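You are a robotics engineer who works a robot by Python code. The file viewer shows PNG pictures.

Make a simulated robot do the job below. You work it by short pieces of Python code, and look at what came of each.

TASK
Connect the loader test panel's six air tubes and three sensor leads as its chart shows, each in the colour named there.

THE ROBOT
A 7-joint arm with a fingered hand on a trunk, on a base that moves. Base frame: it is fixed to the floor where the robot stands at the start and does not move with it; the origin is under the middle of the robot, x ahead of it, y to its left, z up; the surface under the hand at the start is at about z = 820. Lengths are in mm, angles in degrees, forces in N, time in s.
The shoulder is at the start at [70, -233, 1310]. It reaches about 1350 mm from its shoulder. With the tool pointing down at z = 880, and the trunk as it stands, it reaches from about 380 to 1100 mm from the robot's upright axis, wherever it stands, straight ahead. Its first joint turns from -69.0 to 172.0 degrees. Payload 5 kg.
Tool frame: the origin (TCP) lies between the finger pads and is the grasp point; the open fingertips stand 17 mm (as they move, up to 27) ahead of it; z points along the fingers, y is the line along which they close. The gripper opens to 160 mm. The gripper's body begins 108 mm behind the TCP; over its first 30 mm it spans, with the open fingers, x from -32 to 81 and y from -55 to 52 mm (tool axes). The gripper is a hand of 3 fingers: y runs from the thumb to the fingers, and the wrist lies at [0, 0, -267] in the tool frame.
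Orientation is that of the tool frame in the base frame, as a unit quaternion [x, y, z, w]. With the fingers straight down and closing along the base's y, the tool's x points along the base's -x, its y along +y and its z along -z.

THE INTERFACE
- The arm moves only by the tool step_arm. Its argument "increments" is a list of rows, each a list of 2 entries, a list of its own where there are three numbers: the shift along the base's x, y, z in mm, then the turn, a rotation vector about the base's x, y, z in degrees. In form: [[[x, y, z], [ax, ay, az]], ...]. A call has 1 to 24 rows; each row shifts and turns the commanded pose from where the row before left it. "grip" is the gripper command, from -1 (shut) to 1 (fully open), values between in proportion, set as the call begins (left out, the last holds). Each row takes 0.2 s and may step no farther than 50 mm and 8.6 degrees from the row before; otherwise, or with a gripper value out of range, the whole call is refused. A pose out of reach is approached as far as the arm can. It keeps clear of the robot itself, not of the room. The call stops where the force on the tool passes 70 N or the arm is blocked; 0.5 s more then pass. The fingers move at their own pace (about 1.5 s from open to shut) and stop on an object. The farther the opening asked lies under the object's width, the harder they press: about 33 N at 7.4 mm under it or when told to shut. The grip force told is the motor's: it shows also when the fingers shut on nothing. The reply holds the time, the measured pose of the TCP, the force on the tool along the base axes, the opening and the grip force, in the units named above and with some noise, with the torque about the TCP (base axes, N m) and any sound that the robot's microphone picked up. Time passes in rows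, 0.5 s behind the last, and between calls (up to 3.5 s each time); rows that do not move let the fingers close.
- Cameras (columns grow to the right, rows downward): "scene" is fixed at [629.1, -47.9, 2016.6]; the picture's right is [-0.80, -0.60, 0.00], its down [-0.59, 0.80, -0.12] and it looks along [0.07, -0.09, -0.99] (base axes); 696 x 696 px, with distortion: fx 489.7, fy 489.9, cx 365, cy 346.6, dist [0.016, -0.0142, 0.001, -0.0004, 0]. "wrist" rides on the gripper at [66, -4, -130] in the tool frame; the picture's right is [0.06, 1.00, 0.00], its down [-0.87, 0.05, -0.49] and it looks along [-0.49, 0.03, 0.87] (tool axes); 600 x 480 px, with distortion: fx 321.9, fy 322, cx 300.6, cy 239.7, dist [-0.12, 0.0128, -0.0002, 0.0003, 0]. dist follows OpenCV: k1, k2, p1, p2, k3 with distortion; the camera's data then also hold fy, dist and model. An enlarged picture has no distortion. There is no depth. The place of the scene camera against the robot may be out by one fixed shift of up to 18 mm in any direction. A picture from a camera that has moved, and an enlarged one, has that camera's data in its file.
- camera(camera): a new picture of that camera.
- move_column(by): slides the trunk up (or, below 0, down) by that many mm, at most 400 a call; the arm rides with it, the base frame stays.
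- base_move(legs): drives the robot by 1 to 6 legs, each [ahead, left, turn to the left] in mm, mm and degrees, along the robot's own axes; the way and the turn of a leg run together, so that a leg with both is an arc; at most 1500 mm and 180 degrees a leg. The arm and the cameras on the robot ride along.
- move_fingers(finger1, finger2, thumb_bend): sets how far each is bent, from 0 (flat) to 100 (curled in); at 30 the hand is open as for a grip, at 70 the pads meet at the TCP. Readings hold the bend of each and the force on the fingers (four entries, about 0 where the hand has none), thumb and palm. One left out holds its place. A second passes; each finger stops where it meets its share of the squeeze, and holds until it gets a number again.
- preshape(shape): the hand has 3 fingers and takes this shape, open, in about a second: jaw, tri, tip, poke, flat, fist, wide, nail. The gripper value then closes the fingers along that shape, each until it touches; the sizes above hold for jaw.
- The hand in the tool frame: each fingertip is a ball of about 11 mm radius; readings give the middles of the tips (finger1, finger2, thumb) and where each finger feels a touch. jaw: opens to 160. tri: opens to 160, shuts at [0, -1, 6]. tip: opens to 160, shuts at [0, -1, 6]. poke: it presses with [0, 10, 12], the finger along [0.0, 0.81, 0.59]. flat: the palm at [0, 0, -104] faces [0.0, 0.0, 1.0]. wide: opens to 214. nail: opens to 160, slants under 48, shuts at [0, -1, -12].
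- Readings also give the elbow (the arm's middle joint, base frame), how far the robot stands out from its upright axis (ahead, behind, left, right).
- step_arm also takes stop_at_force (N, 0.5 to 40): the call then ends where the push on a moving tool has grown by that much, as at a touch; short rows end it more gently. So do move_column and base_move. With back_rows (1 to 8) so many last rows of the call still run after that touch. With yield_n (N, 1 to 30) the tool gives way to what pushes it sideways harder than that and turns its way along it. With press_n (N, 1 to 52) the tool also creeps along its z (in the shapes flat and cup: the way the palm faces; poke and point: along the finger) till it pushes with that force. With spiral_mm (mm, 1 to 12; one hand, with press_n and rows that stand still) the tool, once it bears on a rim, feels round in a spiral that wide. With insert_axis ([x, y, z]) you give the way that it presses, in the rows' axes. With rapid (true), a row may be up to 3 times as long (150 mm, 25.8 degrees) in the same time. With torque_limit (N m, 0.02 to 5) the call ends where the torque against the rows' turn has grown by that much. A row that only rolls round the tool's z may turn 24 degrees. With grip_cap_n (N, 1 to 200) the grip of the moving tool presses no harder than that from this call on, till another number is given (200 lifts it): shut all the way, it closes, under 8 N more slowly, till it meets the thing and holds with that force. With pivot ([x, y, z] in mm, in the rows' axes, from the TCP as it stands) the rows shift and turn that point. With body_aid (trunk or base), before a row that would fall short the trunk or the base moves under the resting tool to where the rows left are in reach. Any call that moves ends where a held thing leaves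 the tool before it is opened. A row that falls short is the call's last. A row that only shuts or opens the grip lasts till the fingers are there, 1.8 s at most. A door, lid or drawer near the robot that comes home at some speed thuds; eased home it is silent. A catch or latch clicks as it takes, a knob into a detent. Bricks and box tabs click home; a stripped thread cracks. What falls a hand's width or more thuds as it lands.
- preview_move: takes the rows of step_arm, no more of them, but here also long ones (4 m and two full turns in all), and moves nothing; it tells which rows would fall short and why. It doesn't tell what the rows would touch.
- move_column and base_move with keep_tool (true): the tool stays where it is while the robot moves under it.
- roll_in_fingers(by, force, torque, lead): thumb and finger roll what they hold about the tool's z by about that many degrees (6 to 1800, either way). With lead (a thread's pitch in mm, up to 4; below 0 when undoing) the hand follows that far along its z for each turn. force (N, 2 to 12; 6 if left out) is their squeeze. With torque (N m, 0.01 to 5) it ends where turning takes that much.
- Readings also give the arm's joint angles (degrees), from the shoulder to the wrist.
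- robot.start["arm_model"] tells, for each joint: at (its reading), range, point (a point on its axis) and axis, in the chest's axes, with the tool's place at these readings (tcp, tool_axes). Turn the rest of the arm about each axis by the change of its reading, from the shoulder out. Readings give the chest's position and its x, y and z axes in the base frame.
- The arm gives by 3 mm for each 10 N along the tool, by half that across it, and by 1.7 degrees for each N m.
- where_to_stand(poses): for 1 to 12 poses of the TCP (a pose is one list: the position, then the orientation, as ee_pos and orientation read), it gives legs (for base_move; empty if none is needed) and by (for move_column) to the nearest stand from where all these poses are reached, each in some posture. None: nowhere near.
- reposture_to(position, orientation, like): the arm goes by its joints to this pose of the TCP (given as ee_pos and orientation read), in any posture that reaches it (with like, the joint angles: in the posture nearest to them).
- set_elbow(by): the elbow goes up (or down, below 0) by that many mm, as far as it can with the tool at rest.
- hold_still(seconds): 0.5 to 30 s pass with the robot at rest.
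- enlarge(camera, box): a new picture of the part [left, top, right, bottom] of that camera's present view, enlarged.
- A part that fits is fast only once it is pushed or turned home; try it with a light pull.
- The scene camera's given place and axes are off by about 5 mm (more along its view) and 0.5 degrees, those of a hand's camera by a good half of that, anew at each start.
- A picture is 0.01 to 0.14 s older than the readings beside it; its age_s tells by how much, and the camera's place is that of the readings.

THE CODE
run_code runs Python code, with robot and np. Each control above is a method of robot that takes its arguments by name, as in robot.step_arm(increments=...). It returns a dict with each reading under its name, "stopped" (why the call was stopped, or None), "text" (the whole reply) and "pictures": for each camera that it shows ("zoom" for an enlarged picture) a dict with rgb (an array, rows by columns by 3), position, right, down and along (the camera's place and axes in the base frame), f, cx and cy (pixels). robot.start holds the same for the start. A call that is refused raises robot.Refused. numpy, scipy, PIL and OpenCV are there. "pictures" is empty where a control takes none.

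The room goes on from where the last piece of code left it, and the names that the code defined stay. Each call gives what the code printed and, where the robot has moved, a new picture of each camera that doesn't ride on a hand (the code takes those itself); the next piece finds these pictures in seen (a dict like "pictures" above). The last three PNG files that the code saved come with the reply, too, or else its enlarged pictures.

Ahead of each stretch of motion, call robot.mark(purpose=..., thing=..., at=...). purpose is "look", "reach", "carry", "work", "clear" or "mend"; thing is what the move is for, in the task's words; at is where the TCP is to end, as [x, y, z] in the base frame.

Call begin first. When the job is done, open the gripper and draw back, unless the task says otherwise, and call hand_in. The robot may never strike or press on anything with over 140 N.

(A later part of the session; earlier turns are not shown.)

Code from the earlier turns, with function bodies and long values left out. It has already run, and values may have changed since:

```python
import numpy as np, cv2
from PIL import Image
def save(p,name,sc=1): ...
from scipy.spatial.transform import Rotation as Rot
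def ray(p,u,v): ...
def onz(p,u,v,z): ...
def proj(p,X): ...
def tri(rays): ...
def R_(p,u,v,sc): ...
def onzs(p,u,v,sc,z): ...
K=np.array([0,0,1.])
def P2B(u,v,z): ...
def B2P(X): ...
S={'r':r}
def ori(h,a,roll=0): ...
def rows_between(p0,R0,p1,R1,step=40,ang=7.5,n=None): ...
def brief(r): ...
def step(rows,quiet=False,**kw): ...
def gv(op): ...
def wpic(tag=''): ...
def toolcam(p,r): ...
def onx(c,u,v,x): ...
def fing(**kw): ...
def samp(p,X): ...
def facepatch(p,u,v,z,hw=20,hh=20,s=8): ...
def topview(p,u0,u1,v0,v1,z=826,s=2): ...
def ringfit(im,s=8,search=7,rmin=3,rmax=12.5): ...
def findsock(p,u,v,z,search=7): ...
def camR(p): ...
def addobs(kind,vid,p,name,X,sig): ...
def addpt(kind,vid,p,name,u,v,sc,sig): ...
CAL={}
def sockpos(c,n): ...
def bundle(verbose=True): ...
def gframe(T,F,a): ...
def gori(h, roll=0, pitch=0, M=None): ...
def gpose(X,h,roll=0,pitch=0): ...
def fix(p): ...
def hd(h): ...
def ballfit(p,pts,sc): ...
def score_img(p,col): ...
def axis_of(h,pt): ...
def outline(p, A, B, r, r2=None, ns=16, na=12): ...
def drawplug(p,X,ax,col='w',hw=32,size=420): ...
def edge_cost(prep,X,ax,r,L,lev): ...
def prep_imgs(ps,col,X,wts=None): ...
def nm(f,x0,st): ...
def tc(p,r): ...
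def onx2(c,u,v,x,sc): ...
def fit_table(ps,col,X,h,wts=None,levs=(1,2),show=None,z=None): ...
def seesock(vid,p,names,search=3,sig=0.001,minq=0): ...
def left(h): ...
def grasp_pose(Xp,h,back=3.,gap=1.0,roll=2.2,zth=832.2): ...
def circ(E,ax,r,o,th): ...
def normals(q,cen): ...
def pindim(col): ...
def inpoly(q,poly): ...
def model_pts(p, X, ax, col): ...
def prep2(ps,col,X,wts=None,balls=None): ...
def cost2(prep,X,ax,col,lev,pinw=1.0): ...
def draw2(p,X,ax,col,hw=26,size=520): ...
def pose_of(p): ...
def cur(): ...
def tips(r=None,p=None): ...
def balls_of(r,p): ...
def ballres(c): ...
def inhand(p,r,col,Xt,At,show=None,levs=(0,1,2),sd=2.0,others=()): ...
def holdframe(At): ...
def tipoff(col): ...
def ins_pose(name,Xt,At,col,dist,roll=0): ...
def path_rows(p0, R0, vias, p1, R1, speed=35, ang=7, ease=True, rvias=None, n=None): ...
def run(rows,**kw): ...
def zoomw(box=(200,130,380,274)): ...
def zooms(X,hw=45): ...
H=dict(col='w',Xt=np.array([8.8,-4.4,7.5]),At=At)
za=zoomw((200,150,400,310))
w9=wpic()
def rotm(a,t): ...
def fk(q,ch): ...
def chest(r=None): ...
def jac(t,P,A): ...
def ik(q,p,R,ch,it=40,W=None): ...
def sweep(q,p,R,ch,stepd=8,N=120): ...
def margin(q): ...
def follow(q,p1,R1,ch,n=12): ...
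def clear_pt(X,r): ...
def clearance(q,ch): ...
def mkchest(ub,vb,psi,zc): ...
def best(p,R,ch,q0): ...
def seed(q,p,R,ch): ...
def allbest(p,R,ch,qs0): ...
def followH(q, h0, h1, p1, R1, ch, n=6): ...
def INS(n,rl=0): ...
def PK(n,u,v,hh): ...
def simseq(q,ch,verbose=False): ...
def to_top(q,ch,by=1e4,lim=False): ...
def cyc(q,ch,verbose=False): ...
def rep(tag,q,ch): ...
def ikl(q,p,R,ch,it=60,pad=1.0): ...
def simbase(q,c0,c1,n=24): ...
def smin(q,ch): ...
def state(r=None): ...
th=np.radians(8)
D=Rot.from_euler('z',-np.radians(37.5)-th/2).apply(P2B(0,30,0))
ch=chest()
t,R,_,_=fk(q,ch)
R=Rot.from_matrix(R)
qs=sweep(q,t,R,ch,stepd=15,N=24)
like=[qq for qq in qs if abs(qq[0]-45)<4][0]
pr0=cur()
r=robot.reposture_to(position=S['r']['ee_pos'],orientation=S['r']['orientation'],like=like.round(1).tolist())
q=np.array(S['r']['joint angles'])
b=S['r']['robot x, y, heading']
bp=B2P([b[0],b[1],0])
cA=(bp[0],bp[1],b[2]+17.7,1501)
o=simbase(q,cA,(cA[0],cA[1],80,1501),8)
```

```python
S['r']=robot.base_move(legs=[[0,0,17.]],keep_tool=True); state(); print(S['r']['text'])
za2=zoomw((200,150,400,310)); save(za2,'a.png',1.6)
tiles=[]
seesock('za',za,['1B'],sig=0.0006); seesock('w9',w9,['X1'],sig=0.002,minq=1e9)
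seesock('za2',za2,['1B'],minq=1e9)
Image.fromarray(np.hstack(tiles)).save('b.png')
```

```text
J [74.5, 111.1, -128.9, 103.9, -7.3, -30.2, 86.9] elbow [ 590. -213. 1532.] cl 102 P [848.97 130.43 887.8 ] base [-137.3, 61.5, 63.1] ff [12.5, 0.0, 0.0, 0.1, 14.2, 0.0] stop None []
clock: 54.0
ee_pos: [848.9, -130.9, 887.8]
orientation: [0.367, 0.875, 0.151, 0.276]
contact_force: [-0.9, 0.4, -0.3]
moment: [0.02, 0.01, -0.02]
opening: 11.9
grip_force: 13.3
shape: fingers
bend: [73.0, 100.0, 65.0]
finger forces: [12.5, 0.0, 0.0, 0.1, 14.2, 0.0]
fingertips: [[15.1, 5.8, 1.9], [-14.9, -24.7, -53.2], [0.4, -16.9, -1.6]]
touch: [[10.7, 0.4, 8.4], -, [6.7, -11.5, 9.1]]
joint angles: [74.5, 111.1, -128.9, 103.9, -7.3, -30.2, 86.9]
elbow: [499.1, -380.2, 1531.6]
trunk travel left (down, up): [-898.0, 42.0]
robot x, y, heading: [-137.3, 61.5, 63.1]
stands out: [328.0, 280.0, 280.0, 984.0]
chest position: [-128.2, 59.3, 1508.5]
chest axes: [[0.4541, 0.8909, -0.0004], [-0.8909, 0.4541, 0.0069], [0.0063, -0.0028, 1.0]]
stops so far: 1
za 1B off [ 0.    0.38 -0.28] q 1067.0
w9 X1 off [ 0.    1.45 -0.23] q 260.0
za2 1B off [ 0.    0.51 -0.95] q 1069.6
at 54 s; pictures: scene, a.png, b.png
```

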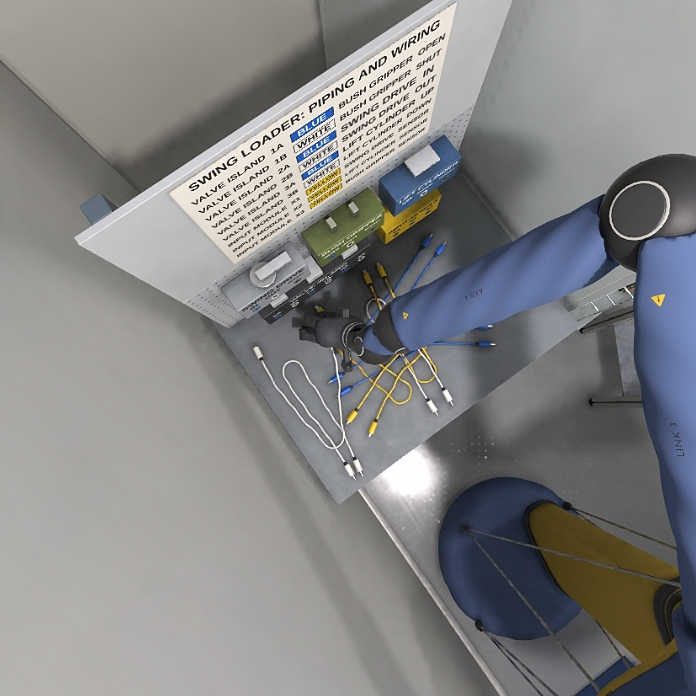

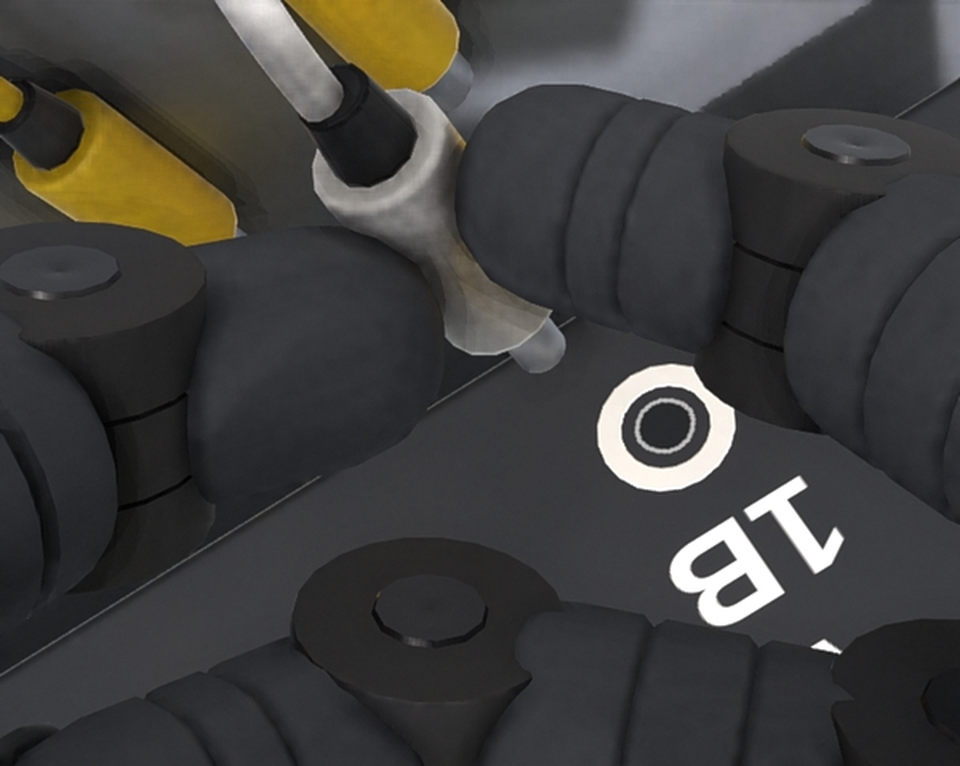

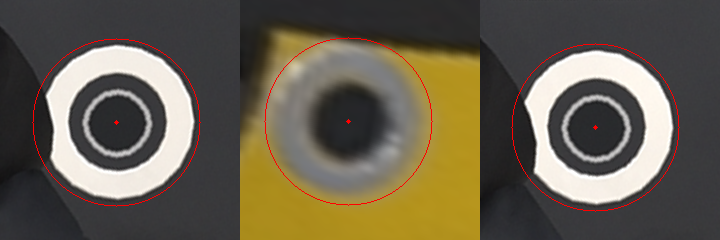

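```python
def simrows(rows,q=None,ch=None):
    ch=ch or chest(); q=np.array(S['r']['joint angles'] if q is None else q,float); t,R,_,_=fk(q,ch); R=Rot.from_matrix(R); out=[]
    for d,rv in rows:
        for k in range(2):
            t=t+np.array(d)/2; R=Rot.from_rotvec(np.radians(rv)/2)*R; q,ok=ikl(q,t,R,ch,pad=3)
            out.append((q,margin(q),clearance(q,ch),ok))
    return out
def check(rows,q=None,say=True):
    o=simrows(rows,q); m=min(x[1] for x in o); c_=min(x[2] for x in o); ok=all(x[3] for x in o)
    if say: print('sim: rows',len(rows),'margin',round(m),'clear',round(c_),'ok',ok,'end',o[-1][0].round(),'elbow',B2P(fk(o[-1][0],chest())[2][3]).round())
    return ok and c_>30,o[-1][0]
def go(rows,force=False,**kw):
    ok,q=check(rows)
    if not ok and not force: raise RuntimeError('path refused by my model')
    return run(rows,**kw)
Xt,At,X,ax=inhand(za2,S['r'],'w',H['Xt'],H['At'],show='c.png'); print(Xt,At,B2P(X),B2P(ax)); H.update(Xt=Xt,At=At)
p1,R1=ins_pose('2B',H['Xt'],H['At'],'w',10,roll=2)
robot.mark(purpose='carry',thing='white air tube to valve island 2B',at=p1.tolist())
p0,R0=cur()
r=go(path_rows(p0,R0,[p1+P2B(-14,15,0)],p1,R1,speed=25)); state(); print(B2P(cur()[0]-p1))
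za=zoomw((200,150,400,310)); save(za,'a.png',1.6); zb_=zooms(sockpos(CAL,'2B'),30); save(zb_,'b.png',1.3)
```

```text
[ 9.19 -4.2   6.73] [-0.74  0.46  0.49] [843.97 134.09 874.62] [0.99 0.11 0.1 ]
sim: rows 5 margin 18 clear 71 ok True end [  74.  115. -128.   99.  -13.  -21.   92.] elbow [ 577. -249. 1542.]
t 56.0 P [879.58  46.65 886.6 ] F(uvz) [ 0.28 -0.54  0.3 ] M [0.02, 0.01, 0.01] open 11.9 gf 13.3 J [73.8, 115.6, -126.6, 99.4, -14.1, -21.5, 91.6] stop: None
J [73.8, 115.6, -126.6, 99.4, -14.1, -21.5, 91.6] elbow [ 567. -247. 1542.] cl 63 P [879.58  46.65 886.6 ] base [-137.3, 61.5, 63.1] ff [12.5, 0.0, 0.1, 0.0, 14.2, 0.0] stop None []
[ 1.15 -1.01  2.92]
at 56 s; pictures: scene, c.png, a.png, b.png
```

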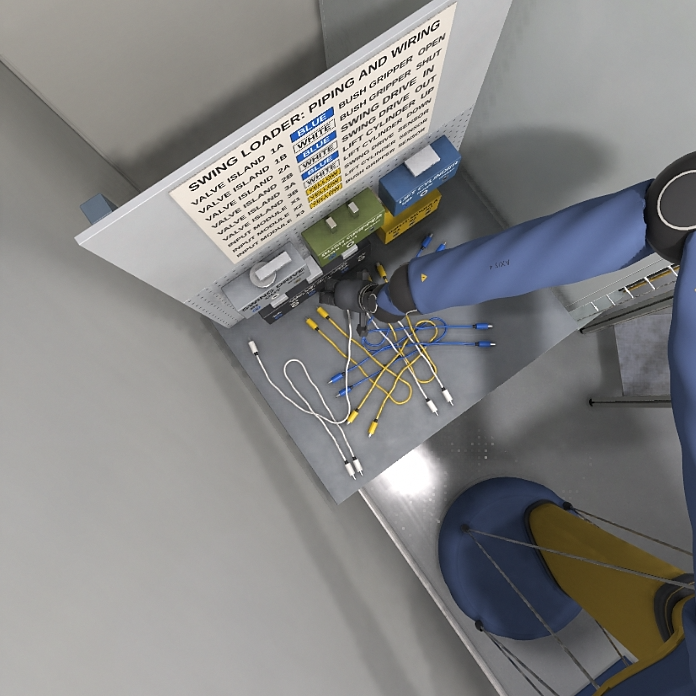

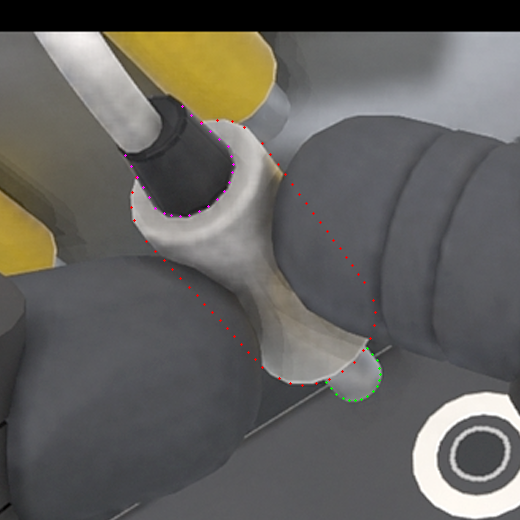

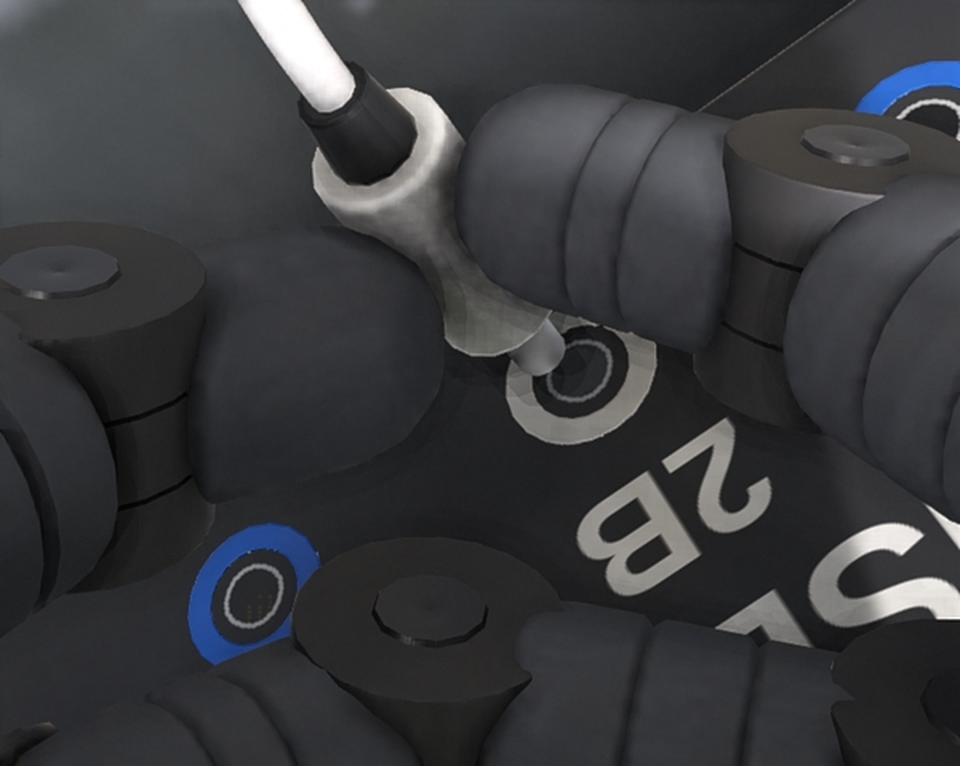

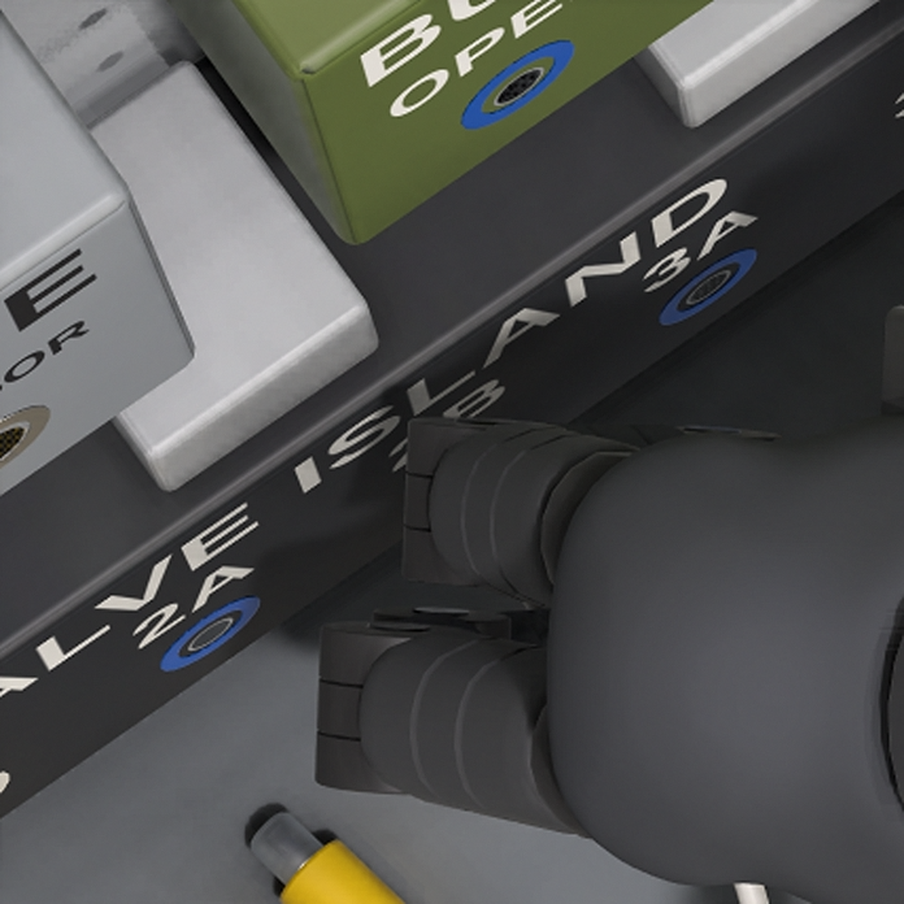

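```python
def sph(c,r,n=60):
    i=np.arange(n)+.5; ph=np.arccos(1-2*i/n); th=np.pi*(1+5**.5)*i
    return np.array(c)+r*np.stack([np.cos(th)*np.sin(ph),np.sin(th)*np.sin(ph),np.cos(ph)],1)
def hous(c,r,hl):
    th=np.linspace(0,2*np.pi,20,endpoint=False); return np.vstack([np.array(c)+np.stack([np.full(20,s*hl),r*np.cos(th),r*np.sin(th)],1) for s in (-1,0,1)])
def link(a,b,r): return np.vstack([sph(np.array(a)+(np.array(b)-np.array(a))*s,r,30) for s in np.linspace(0,1,5)])
def boxpts(lo,hi): 
    g=np.stack(np.meshgrid(*[np.linspace(l,h,4) for l,h in zip(lo,hi)]),-1).reshape(-1,3); return g
f1t,f1d,f1m,f1b=(15.2,5.8,2),(15.2,27,-17),(15.2,43,-56),(15.2,30,-110)
f2t,f2d,f2m,f2b=(-15.2,-24.7,-53),(-15.2,-6,-41),(-15.2,33,-54),(-15.2,30,-110)
tht,thd,thm,thb=(0.4,-17,-1.6),(0,-41.5,-21),(0,-59,-60),(0,-42,-112)
HAND=dict(f1tip=link(f1t,f1d,10.5),f1d=hous(f1d,11.5,12),f1mid=link(f1d,f1m,12),f1m=hous(f1m,13,14),f1p=link(f1m,f1b,13),
 f2tip=link(f2t,f2d,10.5),f2d=hous(f2d,11.5,12),f2mid=link(f2d,f2m,12),f2m=hous(f2m,13,14),f2p=link(f2m,f2b,13),
 thtip=link(tht,thd,11.6),thd=hous(thd,12.2,12.5),thmid=link(thd,thm,13),thm=hous(thm,15,17),thp=link(thm,thb,15),
 palm=boxpts((-32,-55,-167),(32,52,-104)),cam=boxpts((52,-19,-150),(81,11,-118)))
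def extents(Xt,At,roll=0,dpitch=0,say=True):
    R=gori(0,roll,dpitch,holdframe(At)); out={}
    for k,Pp in HAND.items():
        Q=R.apply(Pp-Xt); inb=(Q[:,2]<60); i=np.argmax(Q[:,0])
        out[k]=(round(Q[i,0],1),round(Q[i,2]),round(Q[inb,0].max(),1) if inb.any() else None,round(Q[:,2].min(),1))
    if say: print({k:tuple(float(x) if x is not None else None for x in v) for k,v in out.items() if v[0]>0 or v[3]<0})
    return out
Xt,At,X,ax=inhand(za,S['r'],'w',H['Xt'],H['At'],show='c.png'); print(Xt,At,B2P(X),B2P(ax)); H.update(Xt=Xt,At=At)
for rl,dp in ((2,0),(2,4),(2,8),(12,0),(12,4)): extents(Xt,At,rl,dp)
tiles=[]; so=seesock('za3',za,['2B','3A'],sig=0.0006); Image.fromarray(np.hstack(tiles)).save('b.png')
print('tip',B2P(X+ax*26),'socket',B2P(so[0]))
```

```text
[ 9.07 -4.21  7.01] [-0.75  0.46  0.48] [875.52  49.13 876.29] [ 1.   -0.    0.02]
{'f1tip': (8.6, 33.0, 8.6, -3.4), 'f1d': (15.0, 30.0, 15.0, 17.3), 'f1mid': (10.0, 34.0, 10.0, 20.2), 'f1m': (6.3, 70.0, -8.7, 55.5), 'f2tip': (4.6, 49.0, 4.6, 37.7), 'f2d': (11.0, 46.0, 11.0, 33.4), 'f2mid': (17.9, 77.0, 10.5, 36.3), 'f2m': (25.3, 73.0, 2.0, 58.6), 'f2p': (18.9, 77.0, None, 62.6), 'thtip': (7.7, 6.0, 7.7, -6.4), 'thd': (-6.5, 10.0, -6.5, -3.8), 'thmid': (-11.3, 13.0, -11.3, -1.0), 'palm': (3.9, 131.0, None, 68.1)}
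{'f1tip': (7.2, 9.0, 7.2, -3.4), 'f1d': (12.8, 31.0, 12.8, 16.7), 'f1mid': (7.7, 34.0, 7.7, 20.3), 'f1m': (1.4, 70.0, -12.8, 54.0), 'f2tip': (1.1, 50.0, 1.1, 37.4), 'f2d': (7.7, 47.0, 7.7, 32.5), 'f2mid': (12.5, 78.0, 6.4, 36.0), 'f2m': (20.2, 75.0, -2.1, 58.4), 'f2p': (13.5, 78.0, None, 63.1), 'thtip': (7.2, 7.0, 7.2, -6.5), 'thd': (-7.1, 9.0, -7.1, -5.9), 'thmid': (-12.2, 13.0, -12.2, -2.5)}
{'f1tip': (6.6, 9.0, 6.6, -3.9), 'f1d': (10.6, 32.0, 10.6, 16.0), 'f1mid': (5.3, 35.0, 5.3, 19.7), 'f2d': (4.5, 47.0, 4.5, 31.3), 'f2mid': (7.0, 79.0, 2.4, 35.0), 'f2m': (14.9, 76.0, -6.3, 57.8), 'f2p': (8.0, 79.0, None, 62.7), 'thtip': (6.7, 7.0, 6.7, -7.0), 'thd': (-7.7, 9.0, -7.7, -8.1), 'thmid': (-13.0, 12.0, -13.0, -4.5)}
{'f1tip': (8.6, 37.0, 8.6, -1.5), 'f1d': (15.0, 34.0, 15.0, 21.9), 'f1mid': (10.0, 38.0, 10.0, 24.2), 'f1m': (6.3, 74.0, None, 60.7), 'f2tip': (4.6, 45.0, 4.6, 32.8), 'f2d': (11.0, 41.0, 11.0, 29.4), 'f2mid': (17.9, 77.0, 10.5, 31.6), 'f2m': (25.3, 73.0, -0.1, 59.3), 'f2p': (18.9, 77.0, None, 62.5), 'thtip': (7.7, 4.0, 7.7, -9.1), 'thd': (-6.5, 3.0, -6.5, -9.9), 'thmid': (-11.3, 7.0, -11.3, -7.8), 'palm': (3.9, 129.0, -93.5, 59.2)}
{'f1tip': (7.1, 11.0, 7.1, -1.4), 'f1d': (12.6, 35.0, 12.6, 21.2), 'f1mid': (7.4, 38.0, 7.4, 24.2), 'f1m': (1.1, 74.0, -23.4, 59.0), 'f2tip': (1.5, 45.0, 1.5, 31.5), 'f2d': (8.1, 42.0, 8.1, 28.4), 'f2mid': (12.5, 78.0, 6.7, 31.4), 'f2m': (20.2, 74.0, -4.3, 59.0), 'f2p': (13.5, 78.0, None, 63.0), 'thtip': (7.4, 4.0, 7.4, -9.1), 'thd': (-6.6, 2.0, -6.6, -12.0), 'thmid': (-11.7, 6.0, -11.7, -9.1)}
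za3 2B off [0.   0.7  1.32] q 297.0
za3 3A off [0.   1.01 1.4 ] q 407.4
tip [901.52  49.03 876.75] socket [910.13  50.99 875.01]
at 56 s; pictures: c.png, b.png
```

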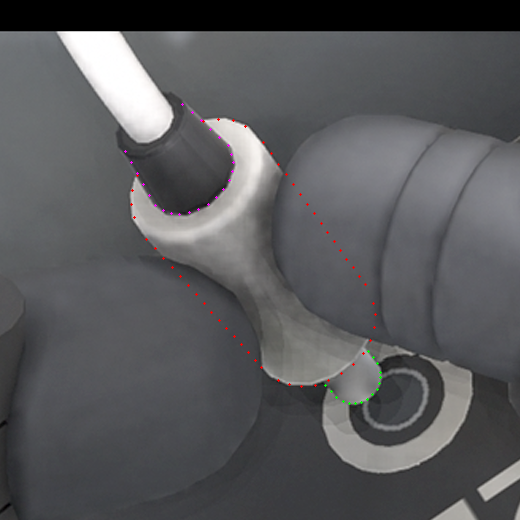

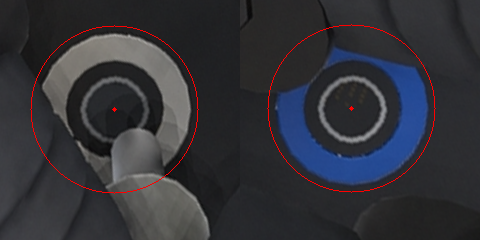

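```python
A_=hd(CAL['yaw']); L_=left(CAL['yaw']); Z3=[0,0,0]
robot.mark(purpose='work',thing='white air tube into valve island 2B',at=(cur()[0]+A_*21).tolist())
d=so[0]-(X+ax*26); lat=d-A_*(d@A_)
rows=[[(lat+A_*2).tolist(),Z3],[(A_*2).tolist(),Z3]]+[[(A_*1.5).tolist(),Z3]]*6
r=step(rows,stop_at_force=4); print(r['text'])
za=zoomw((200,150,400,310)); save(za,'a.png',1.6)
Xt,At,X,ax=inhand(za,S['r'],'w',H['Xt'],H['At'],show='c.png'); print(Xt,At,B2P(X+26*ax),B2P(ax))
```

```text
t 58.6 P [892.05  47.34 886.4 ] F(uvz) [-2.05  0.19 -0.1 ] M [0.0, 0.0, -0.04] open 11.9 gf 13.6 J [73.9, 114.7, -126.6, 97.7, -14.2, -20.3, 91.8] stop: stopped in row 8: the force on the tool changed by as much as was asked; the commanded pose now lies on the row's line, as far along as the tool got
clock: 58.6
ee_pos: [865.0, -223.1, 886.4]
orientation: [0.423, 0.865, 0.125, 0.24]
contact_force: [-1.9, 0.8, -0.1]
moment: [0.0, 0.0, -0.04]
opening: 11.9
grip_force: 13.6
shape: fingers
bend: [73.0, 100.0, 65.0]
finger forces: [12.8, 0.0, 0.0, 0.0, 14.7, 0.1]
fingertips: [[14.9, 5.9, 0.9], [-14.9, -24.7, -53.2], [0.9, -16.3, -0.7]]
touch: [[10.7, -0.6, 8.4], -, [7.2, -11.7, 8.4]]
joint angles: [73.9, 114.7, -126.6, 97.7, -14.2, -20.3, 91.8]
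elbow: [472.0, -402.2, 1536.6]
joints allow a turn about the tool's z of: [120.0, -280.0]
trunk travel left (down, up): [-892.0, 48.0]
robot x, y, heading: [-137.3, 61.5, 63.1]
stands out: [280.0, 280.0, 280.0, 1047.0]
chest position: [-129.2, 57.0, 1500.4]
chest axes: [[0.4545, 0.8907, 0.0001], [-0.8907, 0.4545, 0.0069], [0.0061, -0.0033, 1.0]]
stops so far: 1
stopped in row 8: the force on the tool changed by as much as was asked; the commanded pose now lies on the row's line, as far along as the tool got
[ 9.27 -4.15  6.  ] [-0.77  0.49  0.42] [913.46  51.24 876.61] [ 1.   -0.01  0.08]
at 59 s; pictures: scene, a.png, c.png
```

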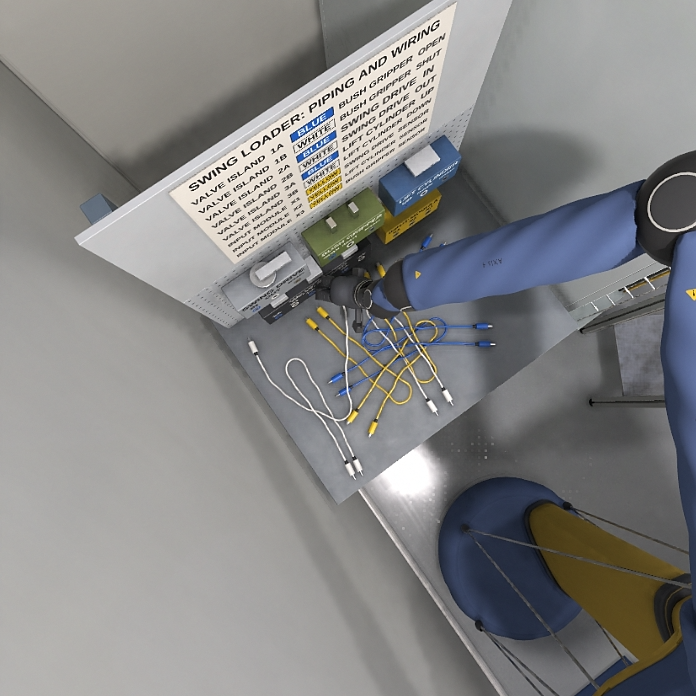

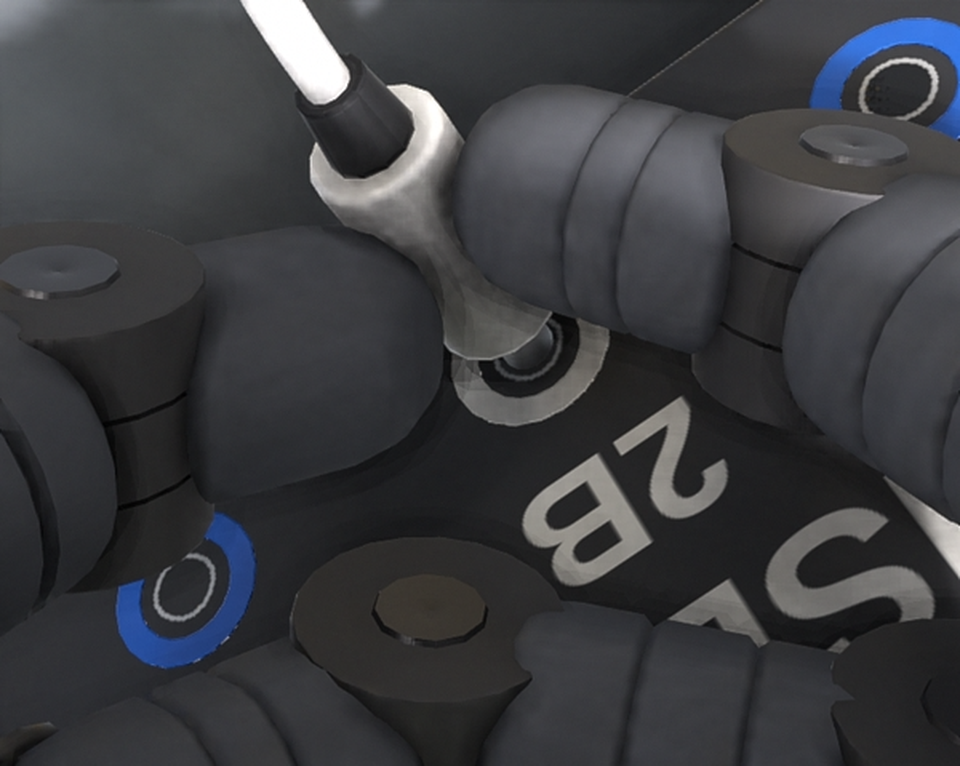

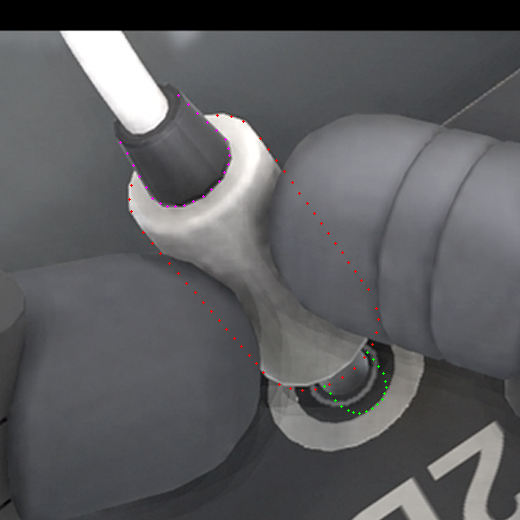

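```python
def inhand(p,r,col,Xt,At,show=None,levs=(0,1,2),sd=2.0,others=(),pinw=1.0):
    t,R=pose_of(p); X0=t+R.apply(Xt); a=R.apply(At); f=fix(p); ps=[f]+[fix(o) for o in others]
    pr_=prep2(ps,col,X0,balls=[balls_of(r,p)]+[None]*len(others)); los=X0-f['position']; los/=np.linalg.norm(los)
    x=[*X0,np.degrees(np.arctan2(a[1],a[0])),np.degrees(np.arcsin(a[2]))]
    for lev in levs: x=nm(lambda x:cost2(pr_,x[:3],axis_of(x[3],x[4]),col,lev,pinw)+0.01*(((x[:3]-X0)@los)/sd)**2,x,[1,1,1,3,3])
    X=x[:3]; ax=axis_of(x[3],x[4])
    if show: Image.fromarray(np.hstack([draw2(q,X,ax,col,hw=26 if i==0 else 40) for i,q in enumerate(ps)])).save(show)
    return R.inv().apply(X-t),R.inv().apply(ax),X,ax
Xt,At,X,ax=inhand(za,S['r'],'w',H['Xt'],H['At'],show='c.png',pinw=0,levs=(1,2)); print(Xt,At,'centre',B2P(X),'tip',B2P(X+26*ax),B2P(ax).round(3).tolist())
tiles=[]; so2=seesock('za4',za,['2B','3A','2A'],sig=0.0006); Image.fromarray(np.hstack(tiles)).save('b.png'); print(B2P(so2))
c=bundle()
```

```text
[ 9.21 -4.35  6.72] [-0.76  0.48  0.43] centre [887.85  51.36 873.82] tip [913.8   51.08 875.41] [0.998, -0.011, 0.061]
za4 2B off [0.   0.38 1.08] q 136.9
za4 3A off [0.   0.89 1.2 ] q 335.1
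za4 2A off [ 0.   -0.07  1.03] q 413.3
[[910.13  50.67 874.78]
 [910.24   3.01 874.89]
 [910.01  98.42 874.73]]
sr [ 0.27 -0.29 -0.65]; st [-3.42 -1.19  1.22]; wr [-0.11  0.31  0.05]; wt [-0.77  1.42 -1.14]; yaw -17.05; u 911.04; zl 873.93; zu 1024.76; zt 827.15; 
sd [0.18 0.19 0.17 3.97 3.73 2.84 0.19 0.13 0.12 0.76 0.86 1.26 0.18 0.71 0.93 1.29 0.88 1.07]
{'IN': 217.1, 'OUT': 170.9, 'SS': 114.7, 'OPEN': 26.4, 'SHUT': -19.8, 'GS': -76.0, 'UP': -164.3, 'DOWN': -210.4, 'LS': -266.6, '1A': 194.9, '1B': 146.8, '2A': 98.6, '2B': 50.5, '3A': 2.3, '3B': -45.7, 'X1': -148.1, 'X2': -196.3, 'X3': -244.5}
rms 0.6660951504702982 []
at 59 s; pictures: c.png, b.png
```

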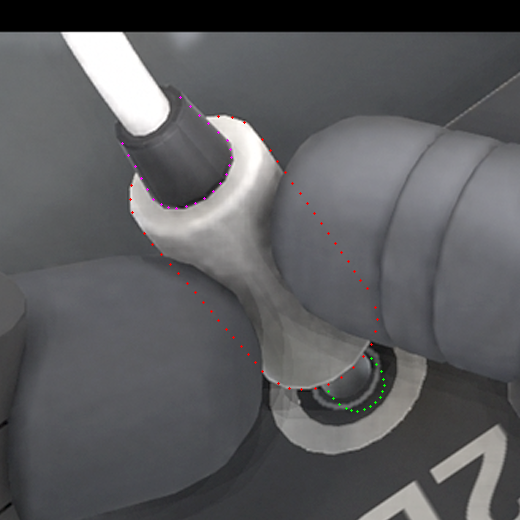

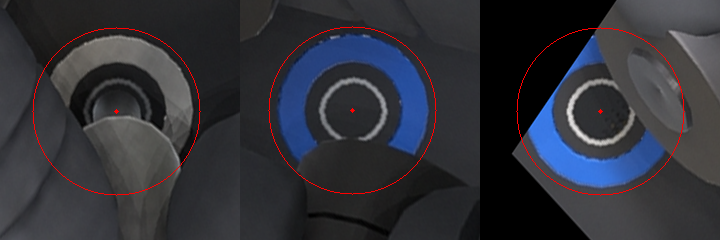

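```python
A_=hd(CAL['yaw']); L_=left(CAL['yaw'])
t,R=cur(); pv=R.apply(Xt-1.0*At)
r=step([[(K*0.5+A_*0.3).tolist(),(-L_*3.3).tolist()]]*3,pivot=pv.tolist())
za=zoomw((200,150,400,310))
Xt,At,X,ax=inhand(za,S['r'],'w',Xt,Rot.from_rotvec(np.radians(9)*R.inv().apply(L_)).apply(At),show='c.png',pinw=0,levs=(0,1,2)); print(Xt,At,'centre',B2P(X),'tip',B2P(X+26*ax),B2P(ax).round(3).tolist()); extents(Xt,At,2)
save(za,'a.png',1.6)
```

```text
t 59.6 P [890.41  49.55 887.  ] F(uvz) [-3.25  0.65 -2.7 ] M [0.05, 0.13, 0.0] open 11.9 gf 14.6 J [74.2, 114.1, -132.1, 100.9, -2.4, -31.6, 87.3] stop: None
[10.44 -4.93  6.35] [-0.69  0.45  0.57] centre [886.6   52.24 874.67] tip [912.49  53.28 876.84] [0.996, 0.04, 0.083]
{'f1tip': (9.2, 9.0, 9.2, -3.4), 'f1d': (14.5, 32.0, 14.5, 16.6), 'f1mid': (9.4, 35.0, 9.4, 20.3), 'f1m': (2.0, 71.0, -11.8, 53.4), 'f2tip': (0.2, 50.0, 0.2, 37.3), 'f2d': (6.7, 47.0, 6.7, 32.3), 'f2mid': (11.9, 79.0, 5.7, 35.9), 'f2m': (19.5, 76.0, -1.8, 58.5), 'f2p': (12.9, 79.0, None, 63.3), 'thtip': (8.0, 8.0, 8.0, -6.4), 'thd': (-7.6, 9.0, -7.6, -6.5), 'thmid': (-12.6, 13.0, -12.6, -3.0)}
at 60 s; pictures: scene, c.png, a.png
```

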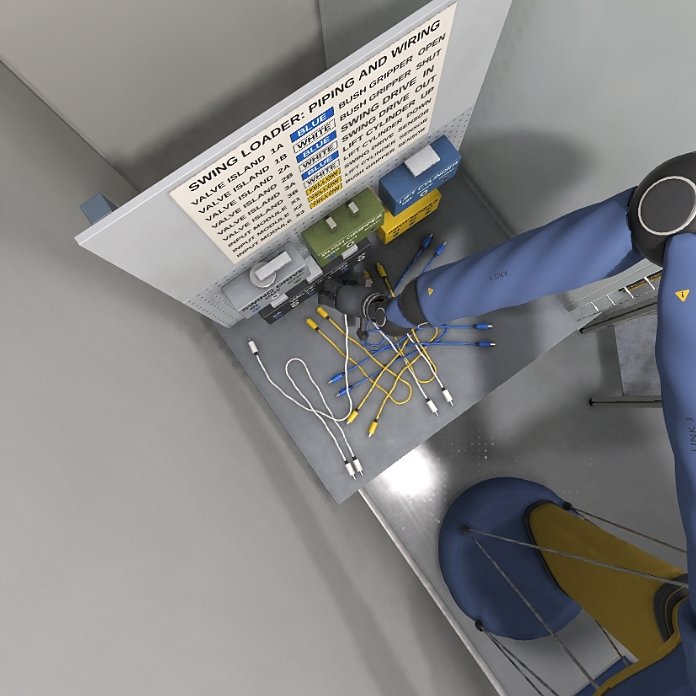

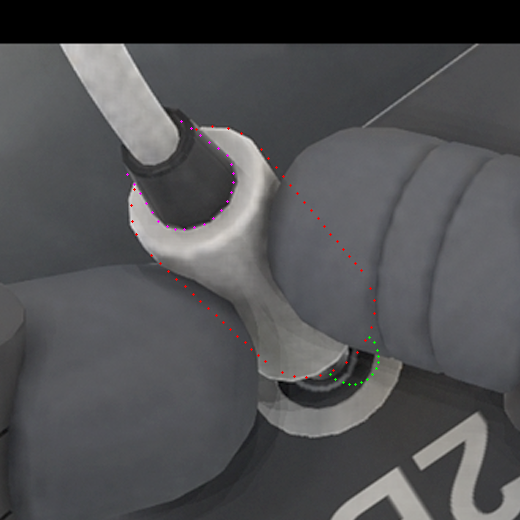

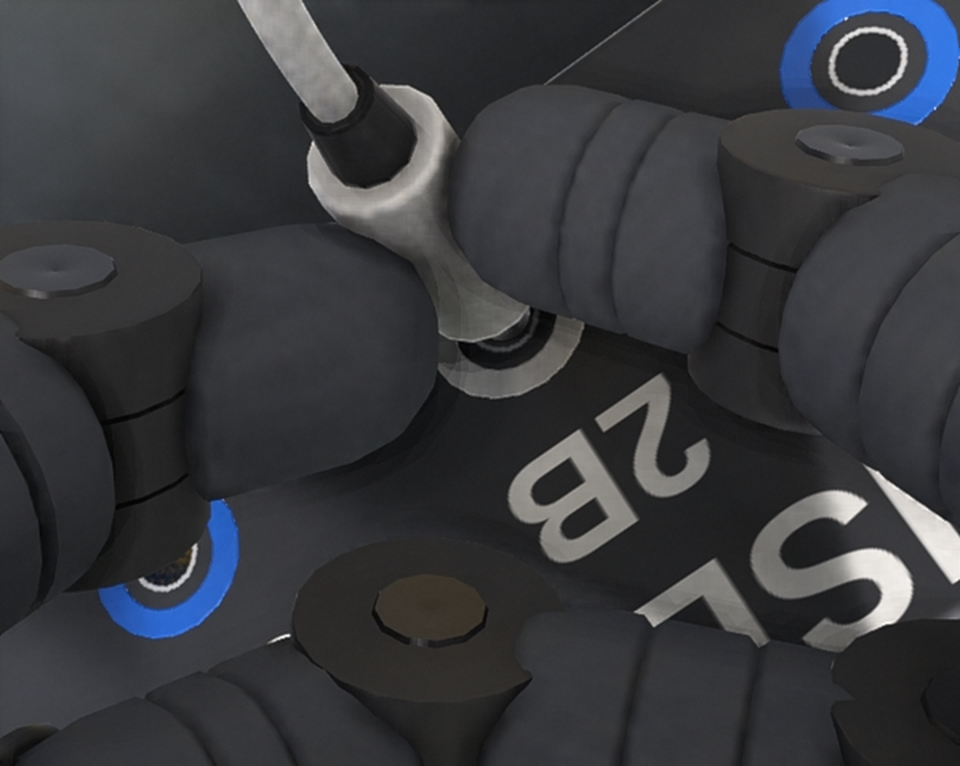

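```python
t0_=cur()[0]
r=step([[(A_*1.0).tolist(),Z3]]*6,stop_at_force=9); print(r['text']); print('moved',B2P(cur()[0]-t0_))
za=zoomw((200,150,400,310)); save(za,'a.png',1.6)
Xt2,At2,X,ax=inhand(za,S['r'],'w',Xt,At,show='c.png',pinw=0,levs=(0,1,2)); print(Xt2,At2,'centre',B2P(X),'tip',B2P(X+26*ax),B2P(ax).round(3).tolist())
```

```text
t 61.3 P [895.83  50.31 888.7 ] F(uvz) [-3.    2.52  1.5 ] M [0.07, 0.05, 0.03] open 13.5 gf 2.5 J [74.3, 113.9, -132.0, 100.1, -2.5, -31.0, 87.5] stop: None
clock: 61.3
ee_pos: [869.5, -221.4, 888.7]
orientation: [0.406, 0.845, 0.139, 0.319]
contact_force: [-2.1, 3.3, 1.5]
moment: [0.07, 0.05, 0.03]
opening: 13.5
grip_force: 2.5
shape: fingers
bend: [74.0, 100.0, 62.0]
finger forces: [4.6, 0.1, 0.0, 0.1, 0.8, 0.1]
fingertips: [[14.4, 2.6, 0.8], [-14.9, -24.7, -53.2], [0.6, -21.5, -1.4]]
touch: [[12.2, -4.1, 7.7], -, [8.2, -15.0, 2.9]]
joint angles: [74.3, 113.9, -132.0, 100.1, -2.5, -31.0, 87.5]
elbow: [473.5, -402.0, 1534.7]
joints allow a turn about the tool's z of: [130.0, -280.0]
trunk travel left (down, up): [-892.0, 48.0]
robot x, y, heading: [-137.3, 61.5, 63.1]
stands out: [280.0, 280.0, 280.0, 1041.0]
chest position: [-130.8, 58.4, 1500.5]
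chest axes: [[0.4544, 0.8908, 0.0001], [-0.8908, 0.4543, 0.0063], [0.0056, -0.003, 1.0]]
stops so far: 1
moved [4.27 1.07 0.26]
[11.18 -5.72  7.7 ] [-0.64  0.52  0.57] centre [891.06  53.58 873.36] tip [916.77  56.61 875.77] [0.989, 0.117, 0.093]
at 61 s; pictures: scene, a.png, c.png
```

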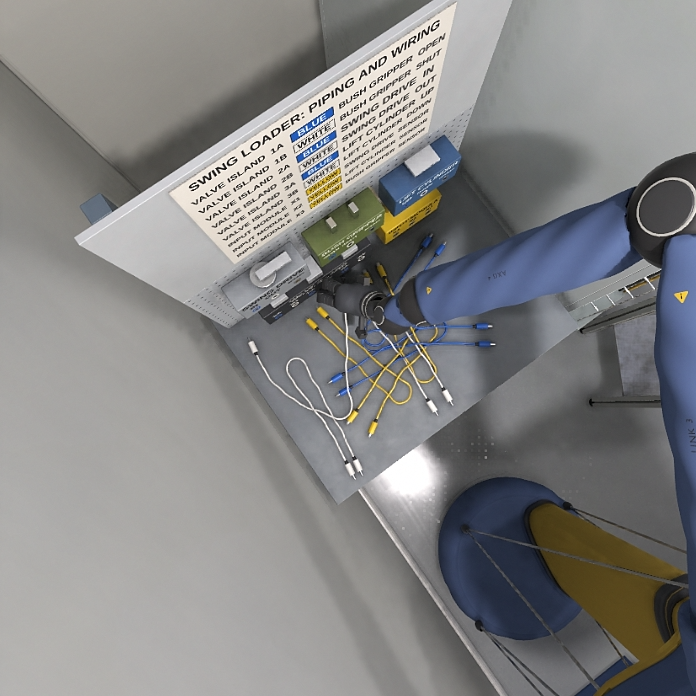

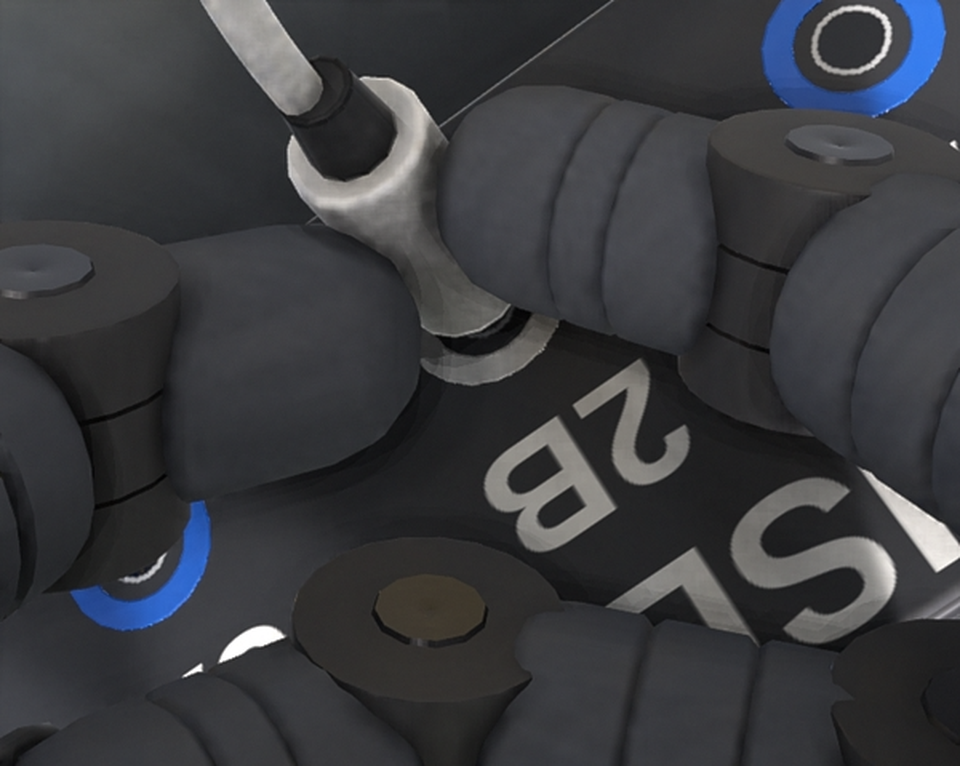

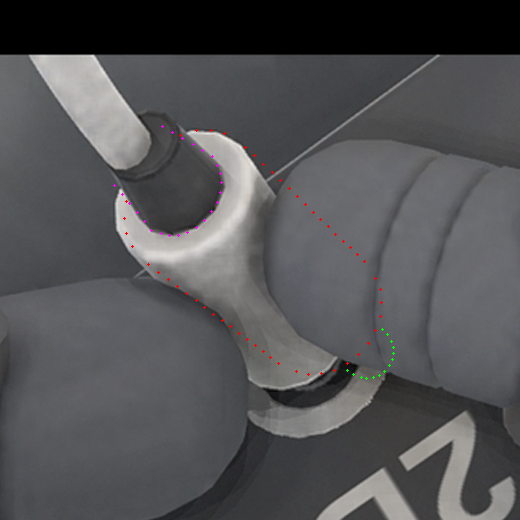

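```python
def seatgap(p,r,name,col,guess=2.,show=None,nb=()):
    # plug on the socket's axis; returns gap between body and face
    f=fix(p); so=sockpos(CAL,name); a=hd(CAL['yaw']); off=np.zeros(3)
    if nb:
        o=[findsock(f,*B2P(sockpos(CAL,n)),search=2.5)[0]-sockpos(CAL,n) for n in nb]; off=np.mean(o,0)
    so=so+off
    pr_=prep2([f],col,so-a*16,balls=[balls_of(r,p)]); gs=np.arange(-4,10,.25)
    cs=[cost2(pr_,so-a*(14+g),a,col,1,0) for g in gs]; g=gs[int(np.argmin(cs))]
    if show: Image.fromarray(draw2(f,so-a*(14+g),a,col)).save(show)
    return g,B2P(off)
print(seatgap(za,S['r'],'2B','w',show='c.png',nb=('2B',)))
r=fing(finger1=78,thumb_bend=66)
za=zoomw((200,150,400,310)); save(za,'a.png',1.6); print(seatgap(za,S['r'],'2B','w',show='b.png',nb=('2B',)))
```

```text
(np.float64(7.25), array([0.  , 0.16, 0.68]))
t 62.4 bend [72.0, 100.0, 68.0] tips [[14.6, 8.4, 2.3], [-14.9, -24.7, -53.2], [0.1, -13.3, 1.4]] ff [15.5, 0.0, 0.1, 0.1, 23.2, 0.0] gf 19.2 F(uvz) [-9.27 -4.18 -2.3 ] stop None
(np.float64(8.5), array([-0.  , -1.04, -0.26]))
at 62 s; pictures: scene, c.png, a.png, b.png
```

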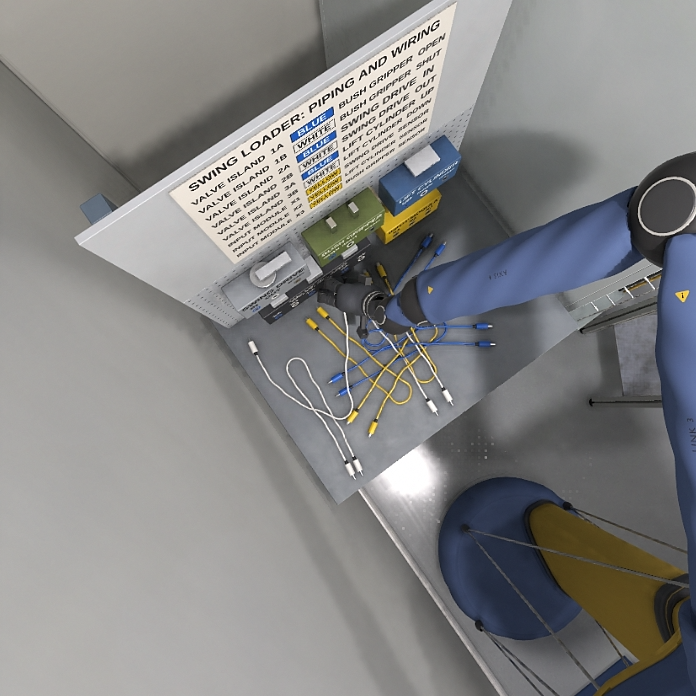

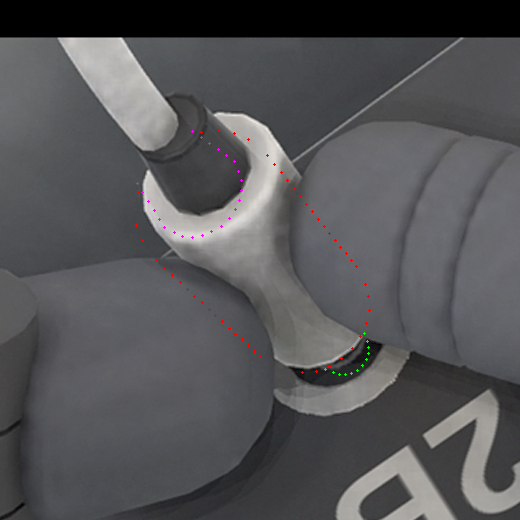

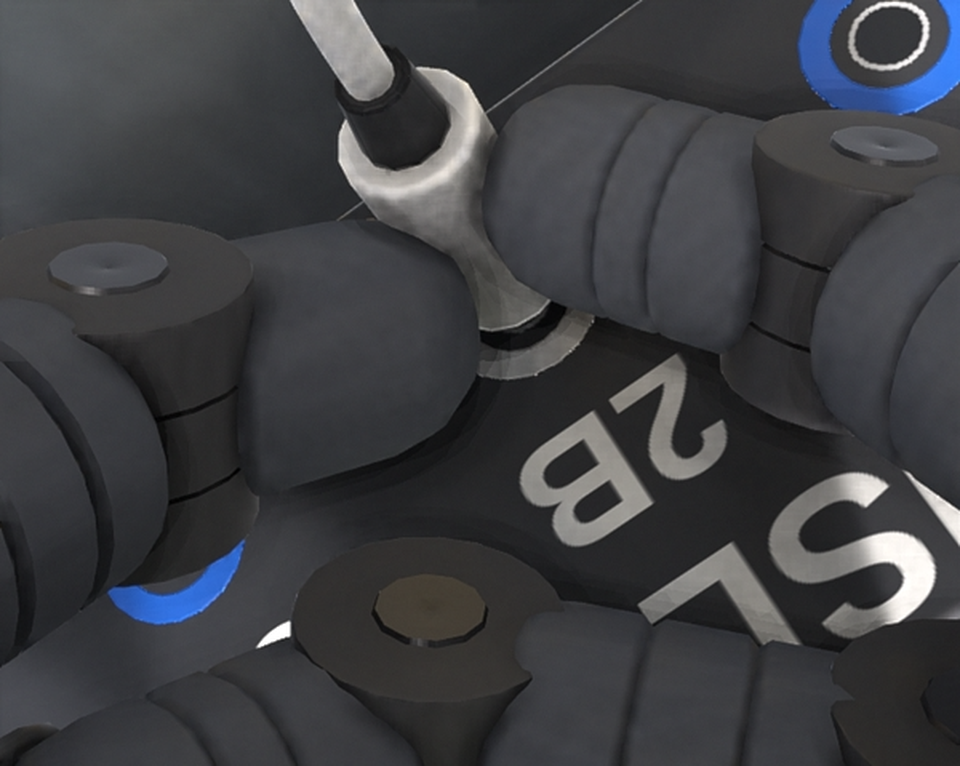

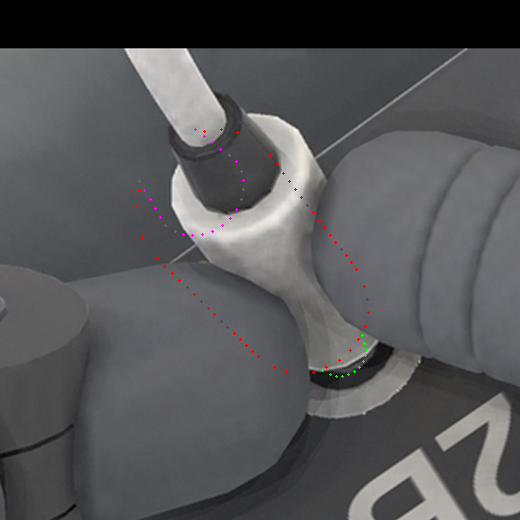

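```python
def mouth(p,name,nb):
    f=fix(p); so=sockpos(CAL,name)
    if not nb: return so
    o=[findsock(f,*B2P(sockpos(CAL,n)),search=2.5)[0]-sockpos(CAL,n) for n in nb]
    return so+np.mean(o,0)
def seatfit(p,r,so,col,show=None,g0=None,balls=True):
    f=fix(p); pr_=prep2([f],col,so-A_*16,balls=[balls_of(r,p)] if balls else None); y0=CAL['yaw']
    def cf(x,lev):
        ax=axis_of(y0+x[1],x[2]); m=so+(x[3]*L_+x[4]*K if len(x)>3 else 0)
        return cost2(pr_,m-ax*(14+x[0]),ax,col,lev,0)+(0.01*(x[3]**2+x[4]**2)/.3**2 if len(x)>3 else 0)
    c=sorted((cf((g,a,b),0),g,a,b) for g in (0,3,6,9) for a in (-8,-4,0,4,8) for b in (-8,-4,0,4,8))
    res=[]
    for _,*x in c[:3]:
        x=nm(lambda x:cf(x,1),x,[1,2,2]); x=nm(lambda x:cf(x,2),[*x,0,0],[.5,1,1,.2,.2]); res.append((cf(x,2),tuple(x)))
    x=np.array(min(res)[1]); ax=axis_of(y0+x[1],x[2]); X=so+x[3]*L_+x[4]*K-ax*(14+x[0])
    if show: Image.fromarray(draw2(f,X,ax,col,hw=22,size=640)).save(show)
    return x,X,ax
for nb in (('2A',),('2B',),('3A',)): print(nb,B2P(mouth(za,'2B',nb)-sockpos(CAL,'2B')))
x,X,ax=seatfit(za,S['r'],sockpos(CAL,'2B')+K*0.7,'w',show='a.png'); print('gap,yaw,pitch',x,B2P(X-sockpos(CAL,'2B')))
```

```text
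('2A',) [-0.    0.22 -0.47]
('2B',) [-0.   -1.04 -0.26]
('3A',) [0.   0.22 1.35]
gap,yaw,pitch [ 6.98 -3.85  2.66  0.13 -0.07] [-20.93   1.37  -0.34]
at 62 s; pictures: a.png
```

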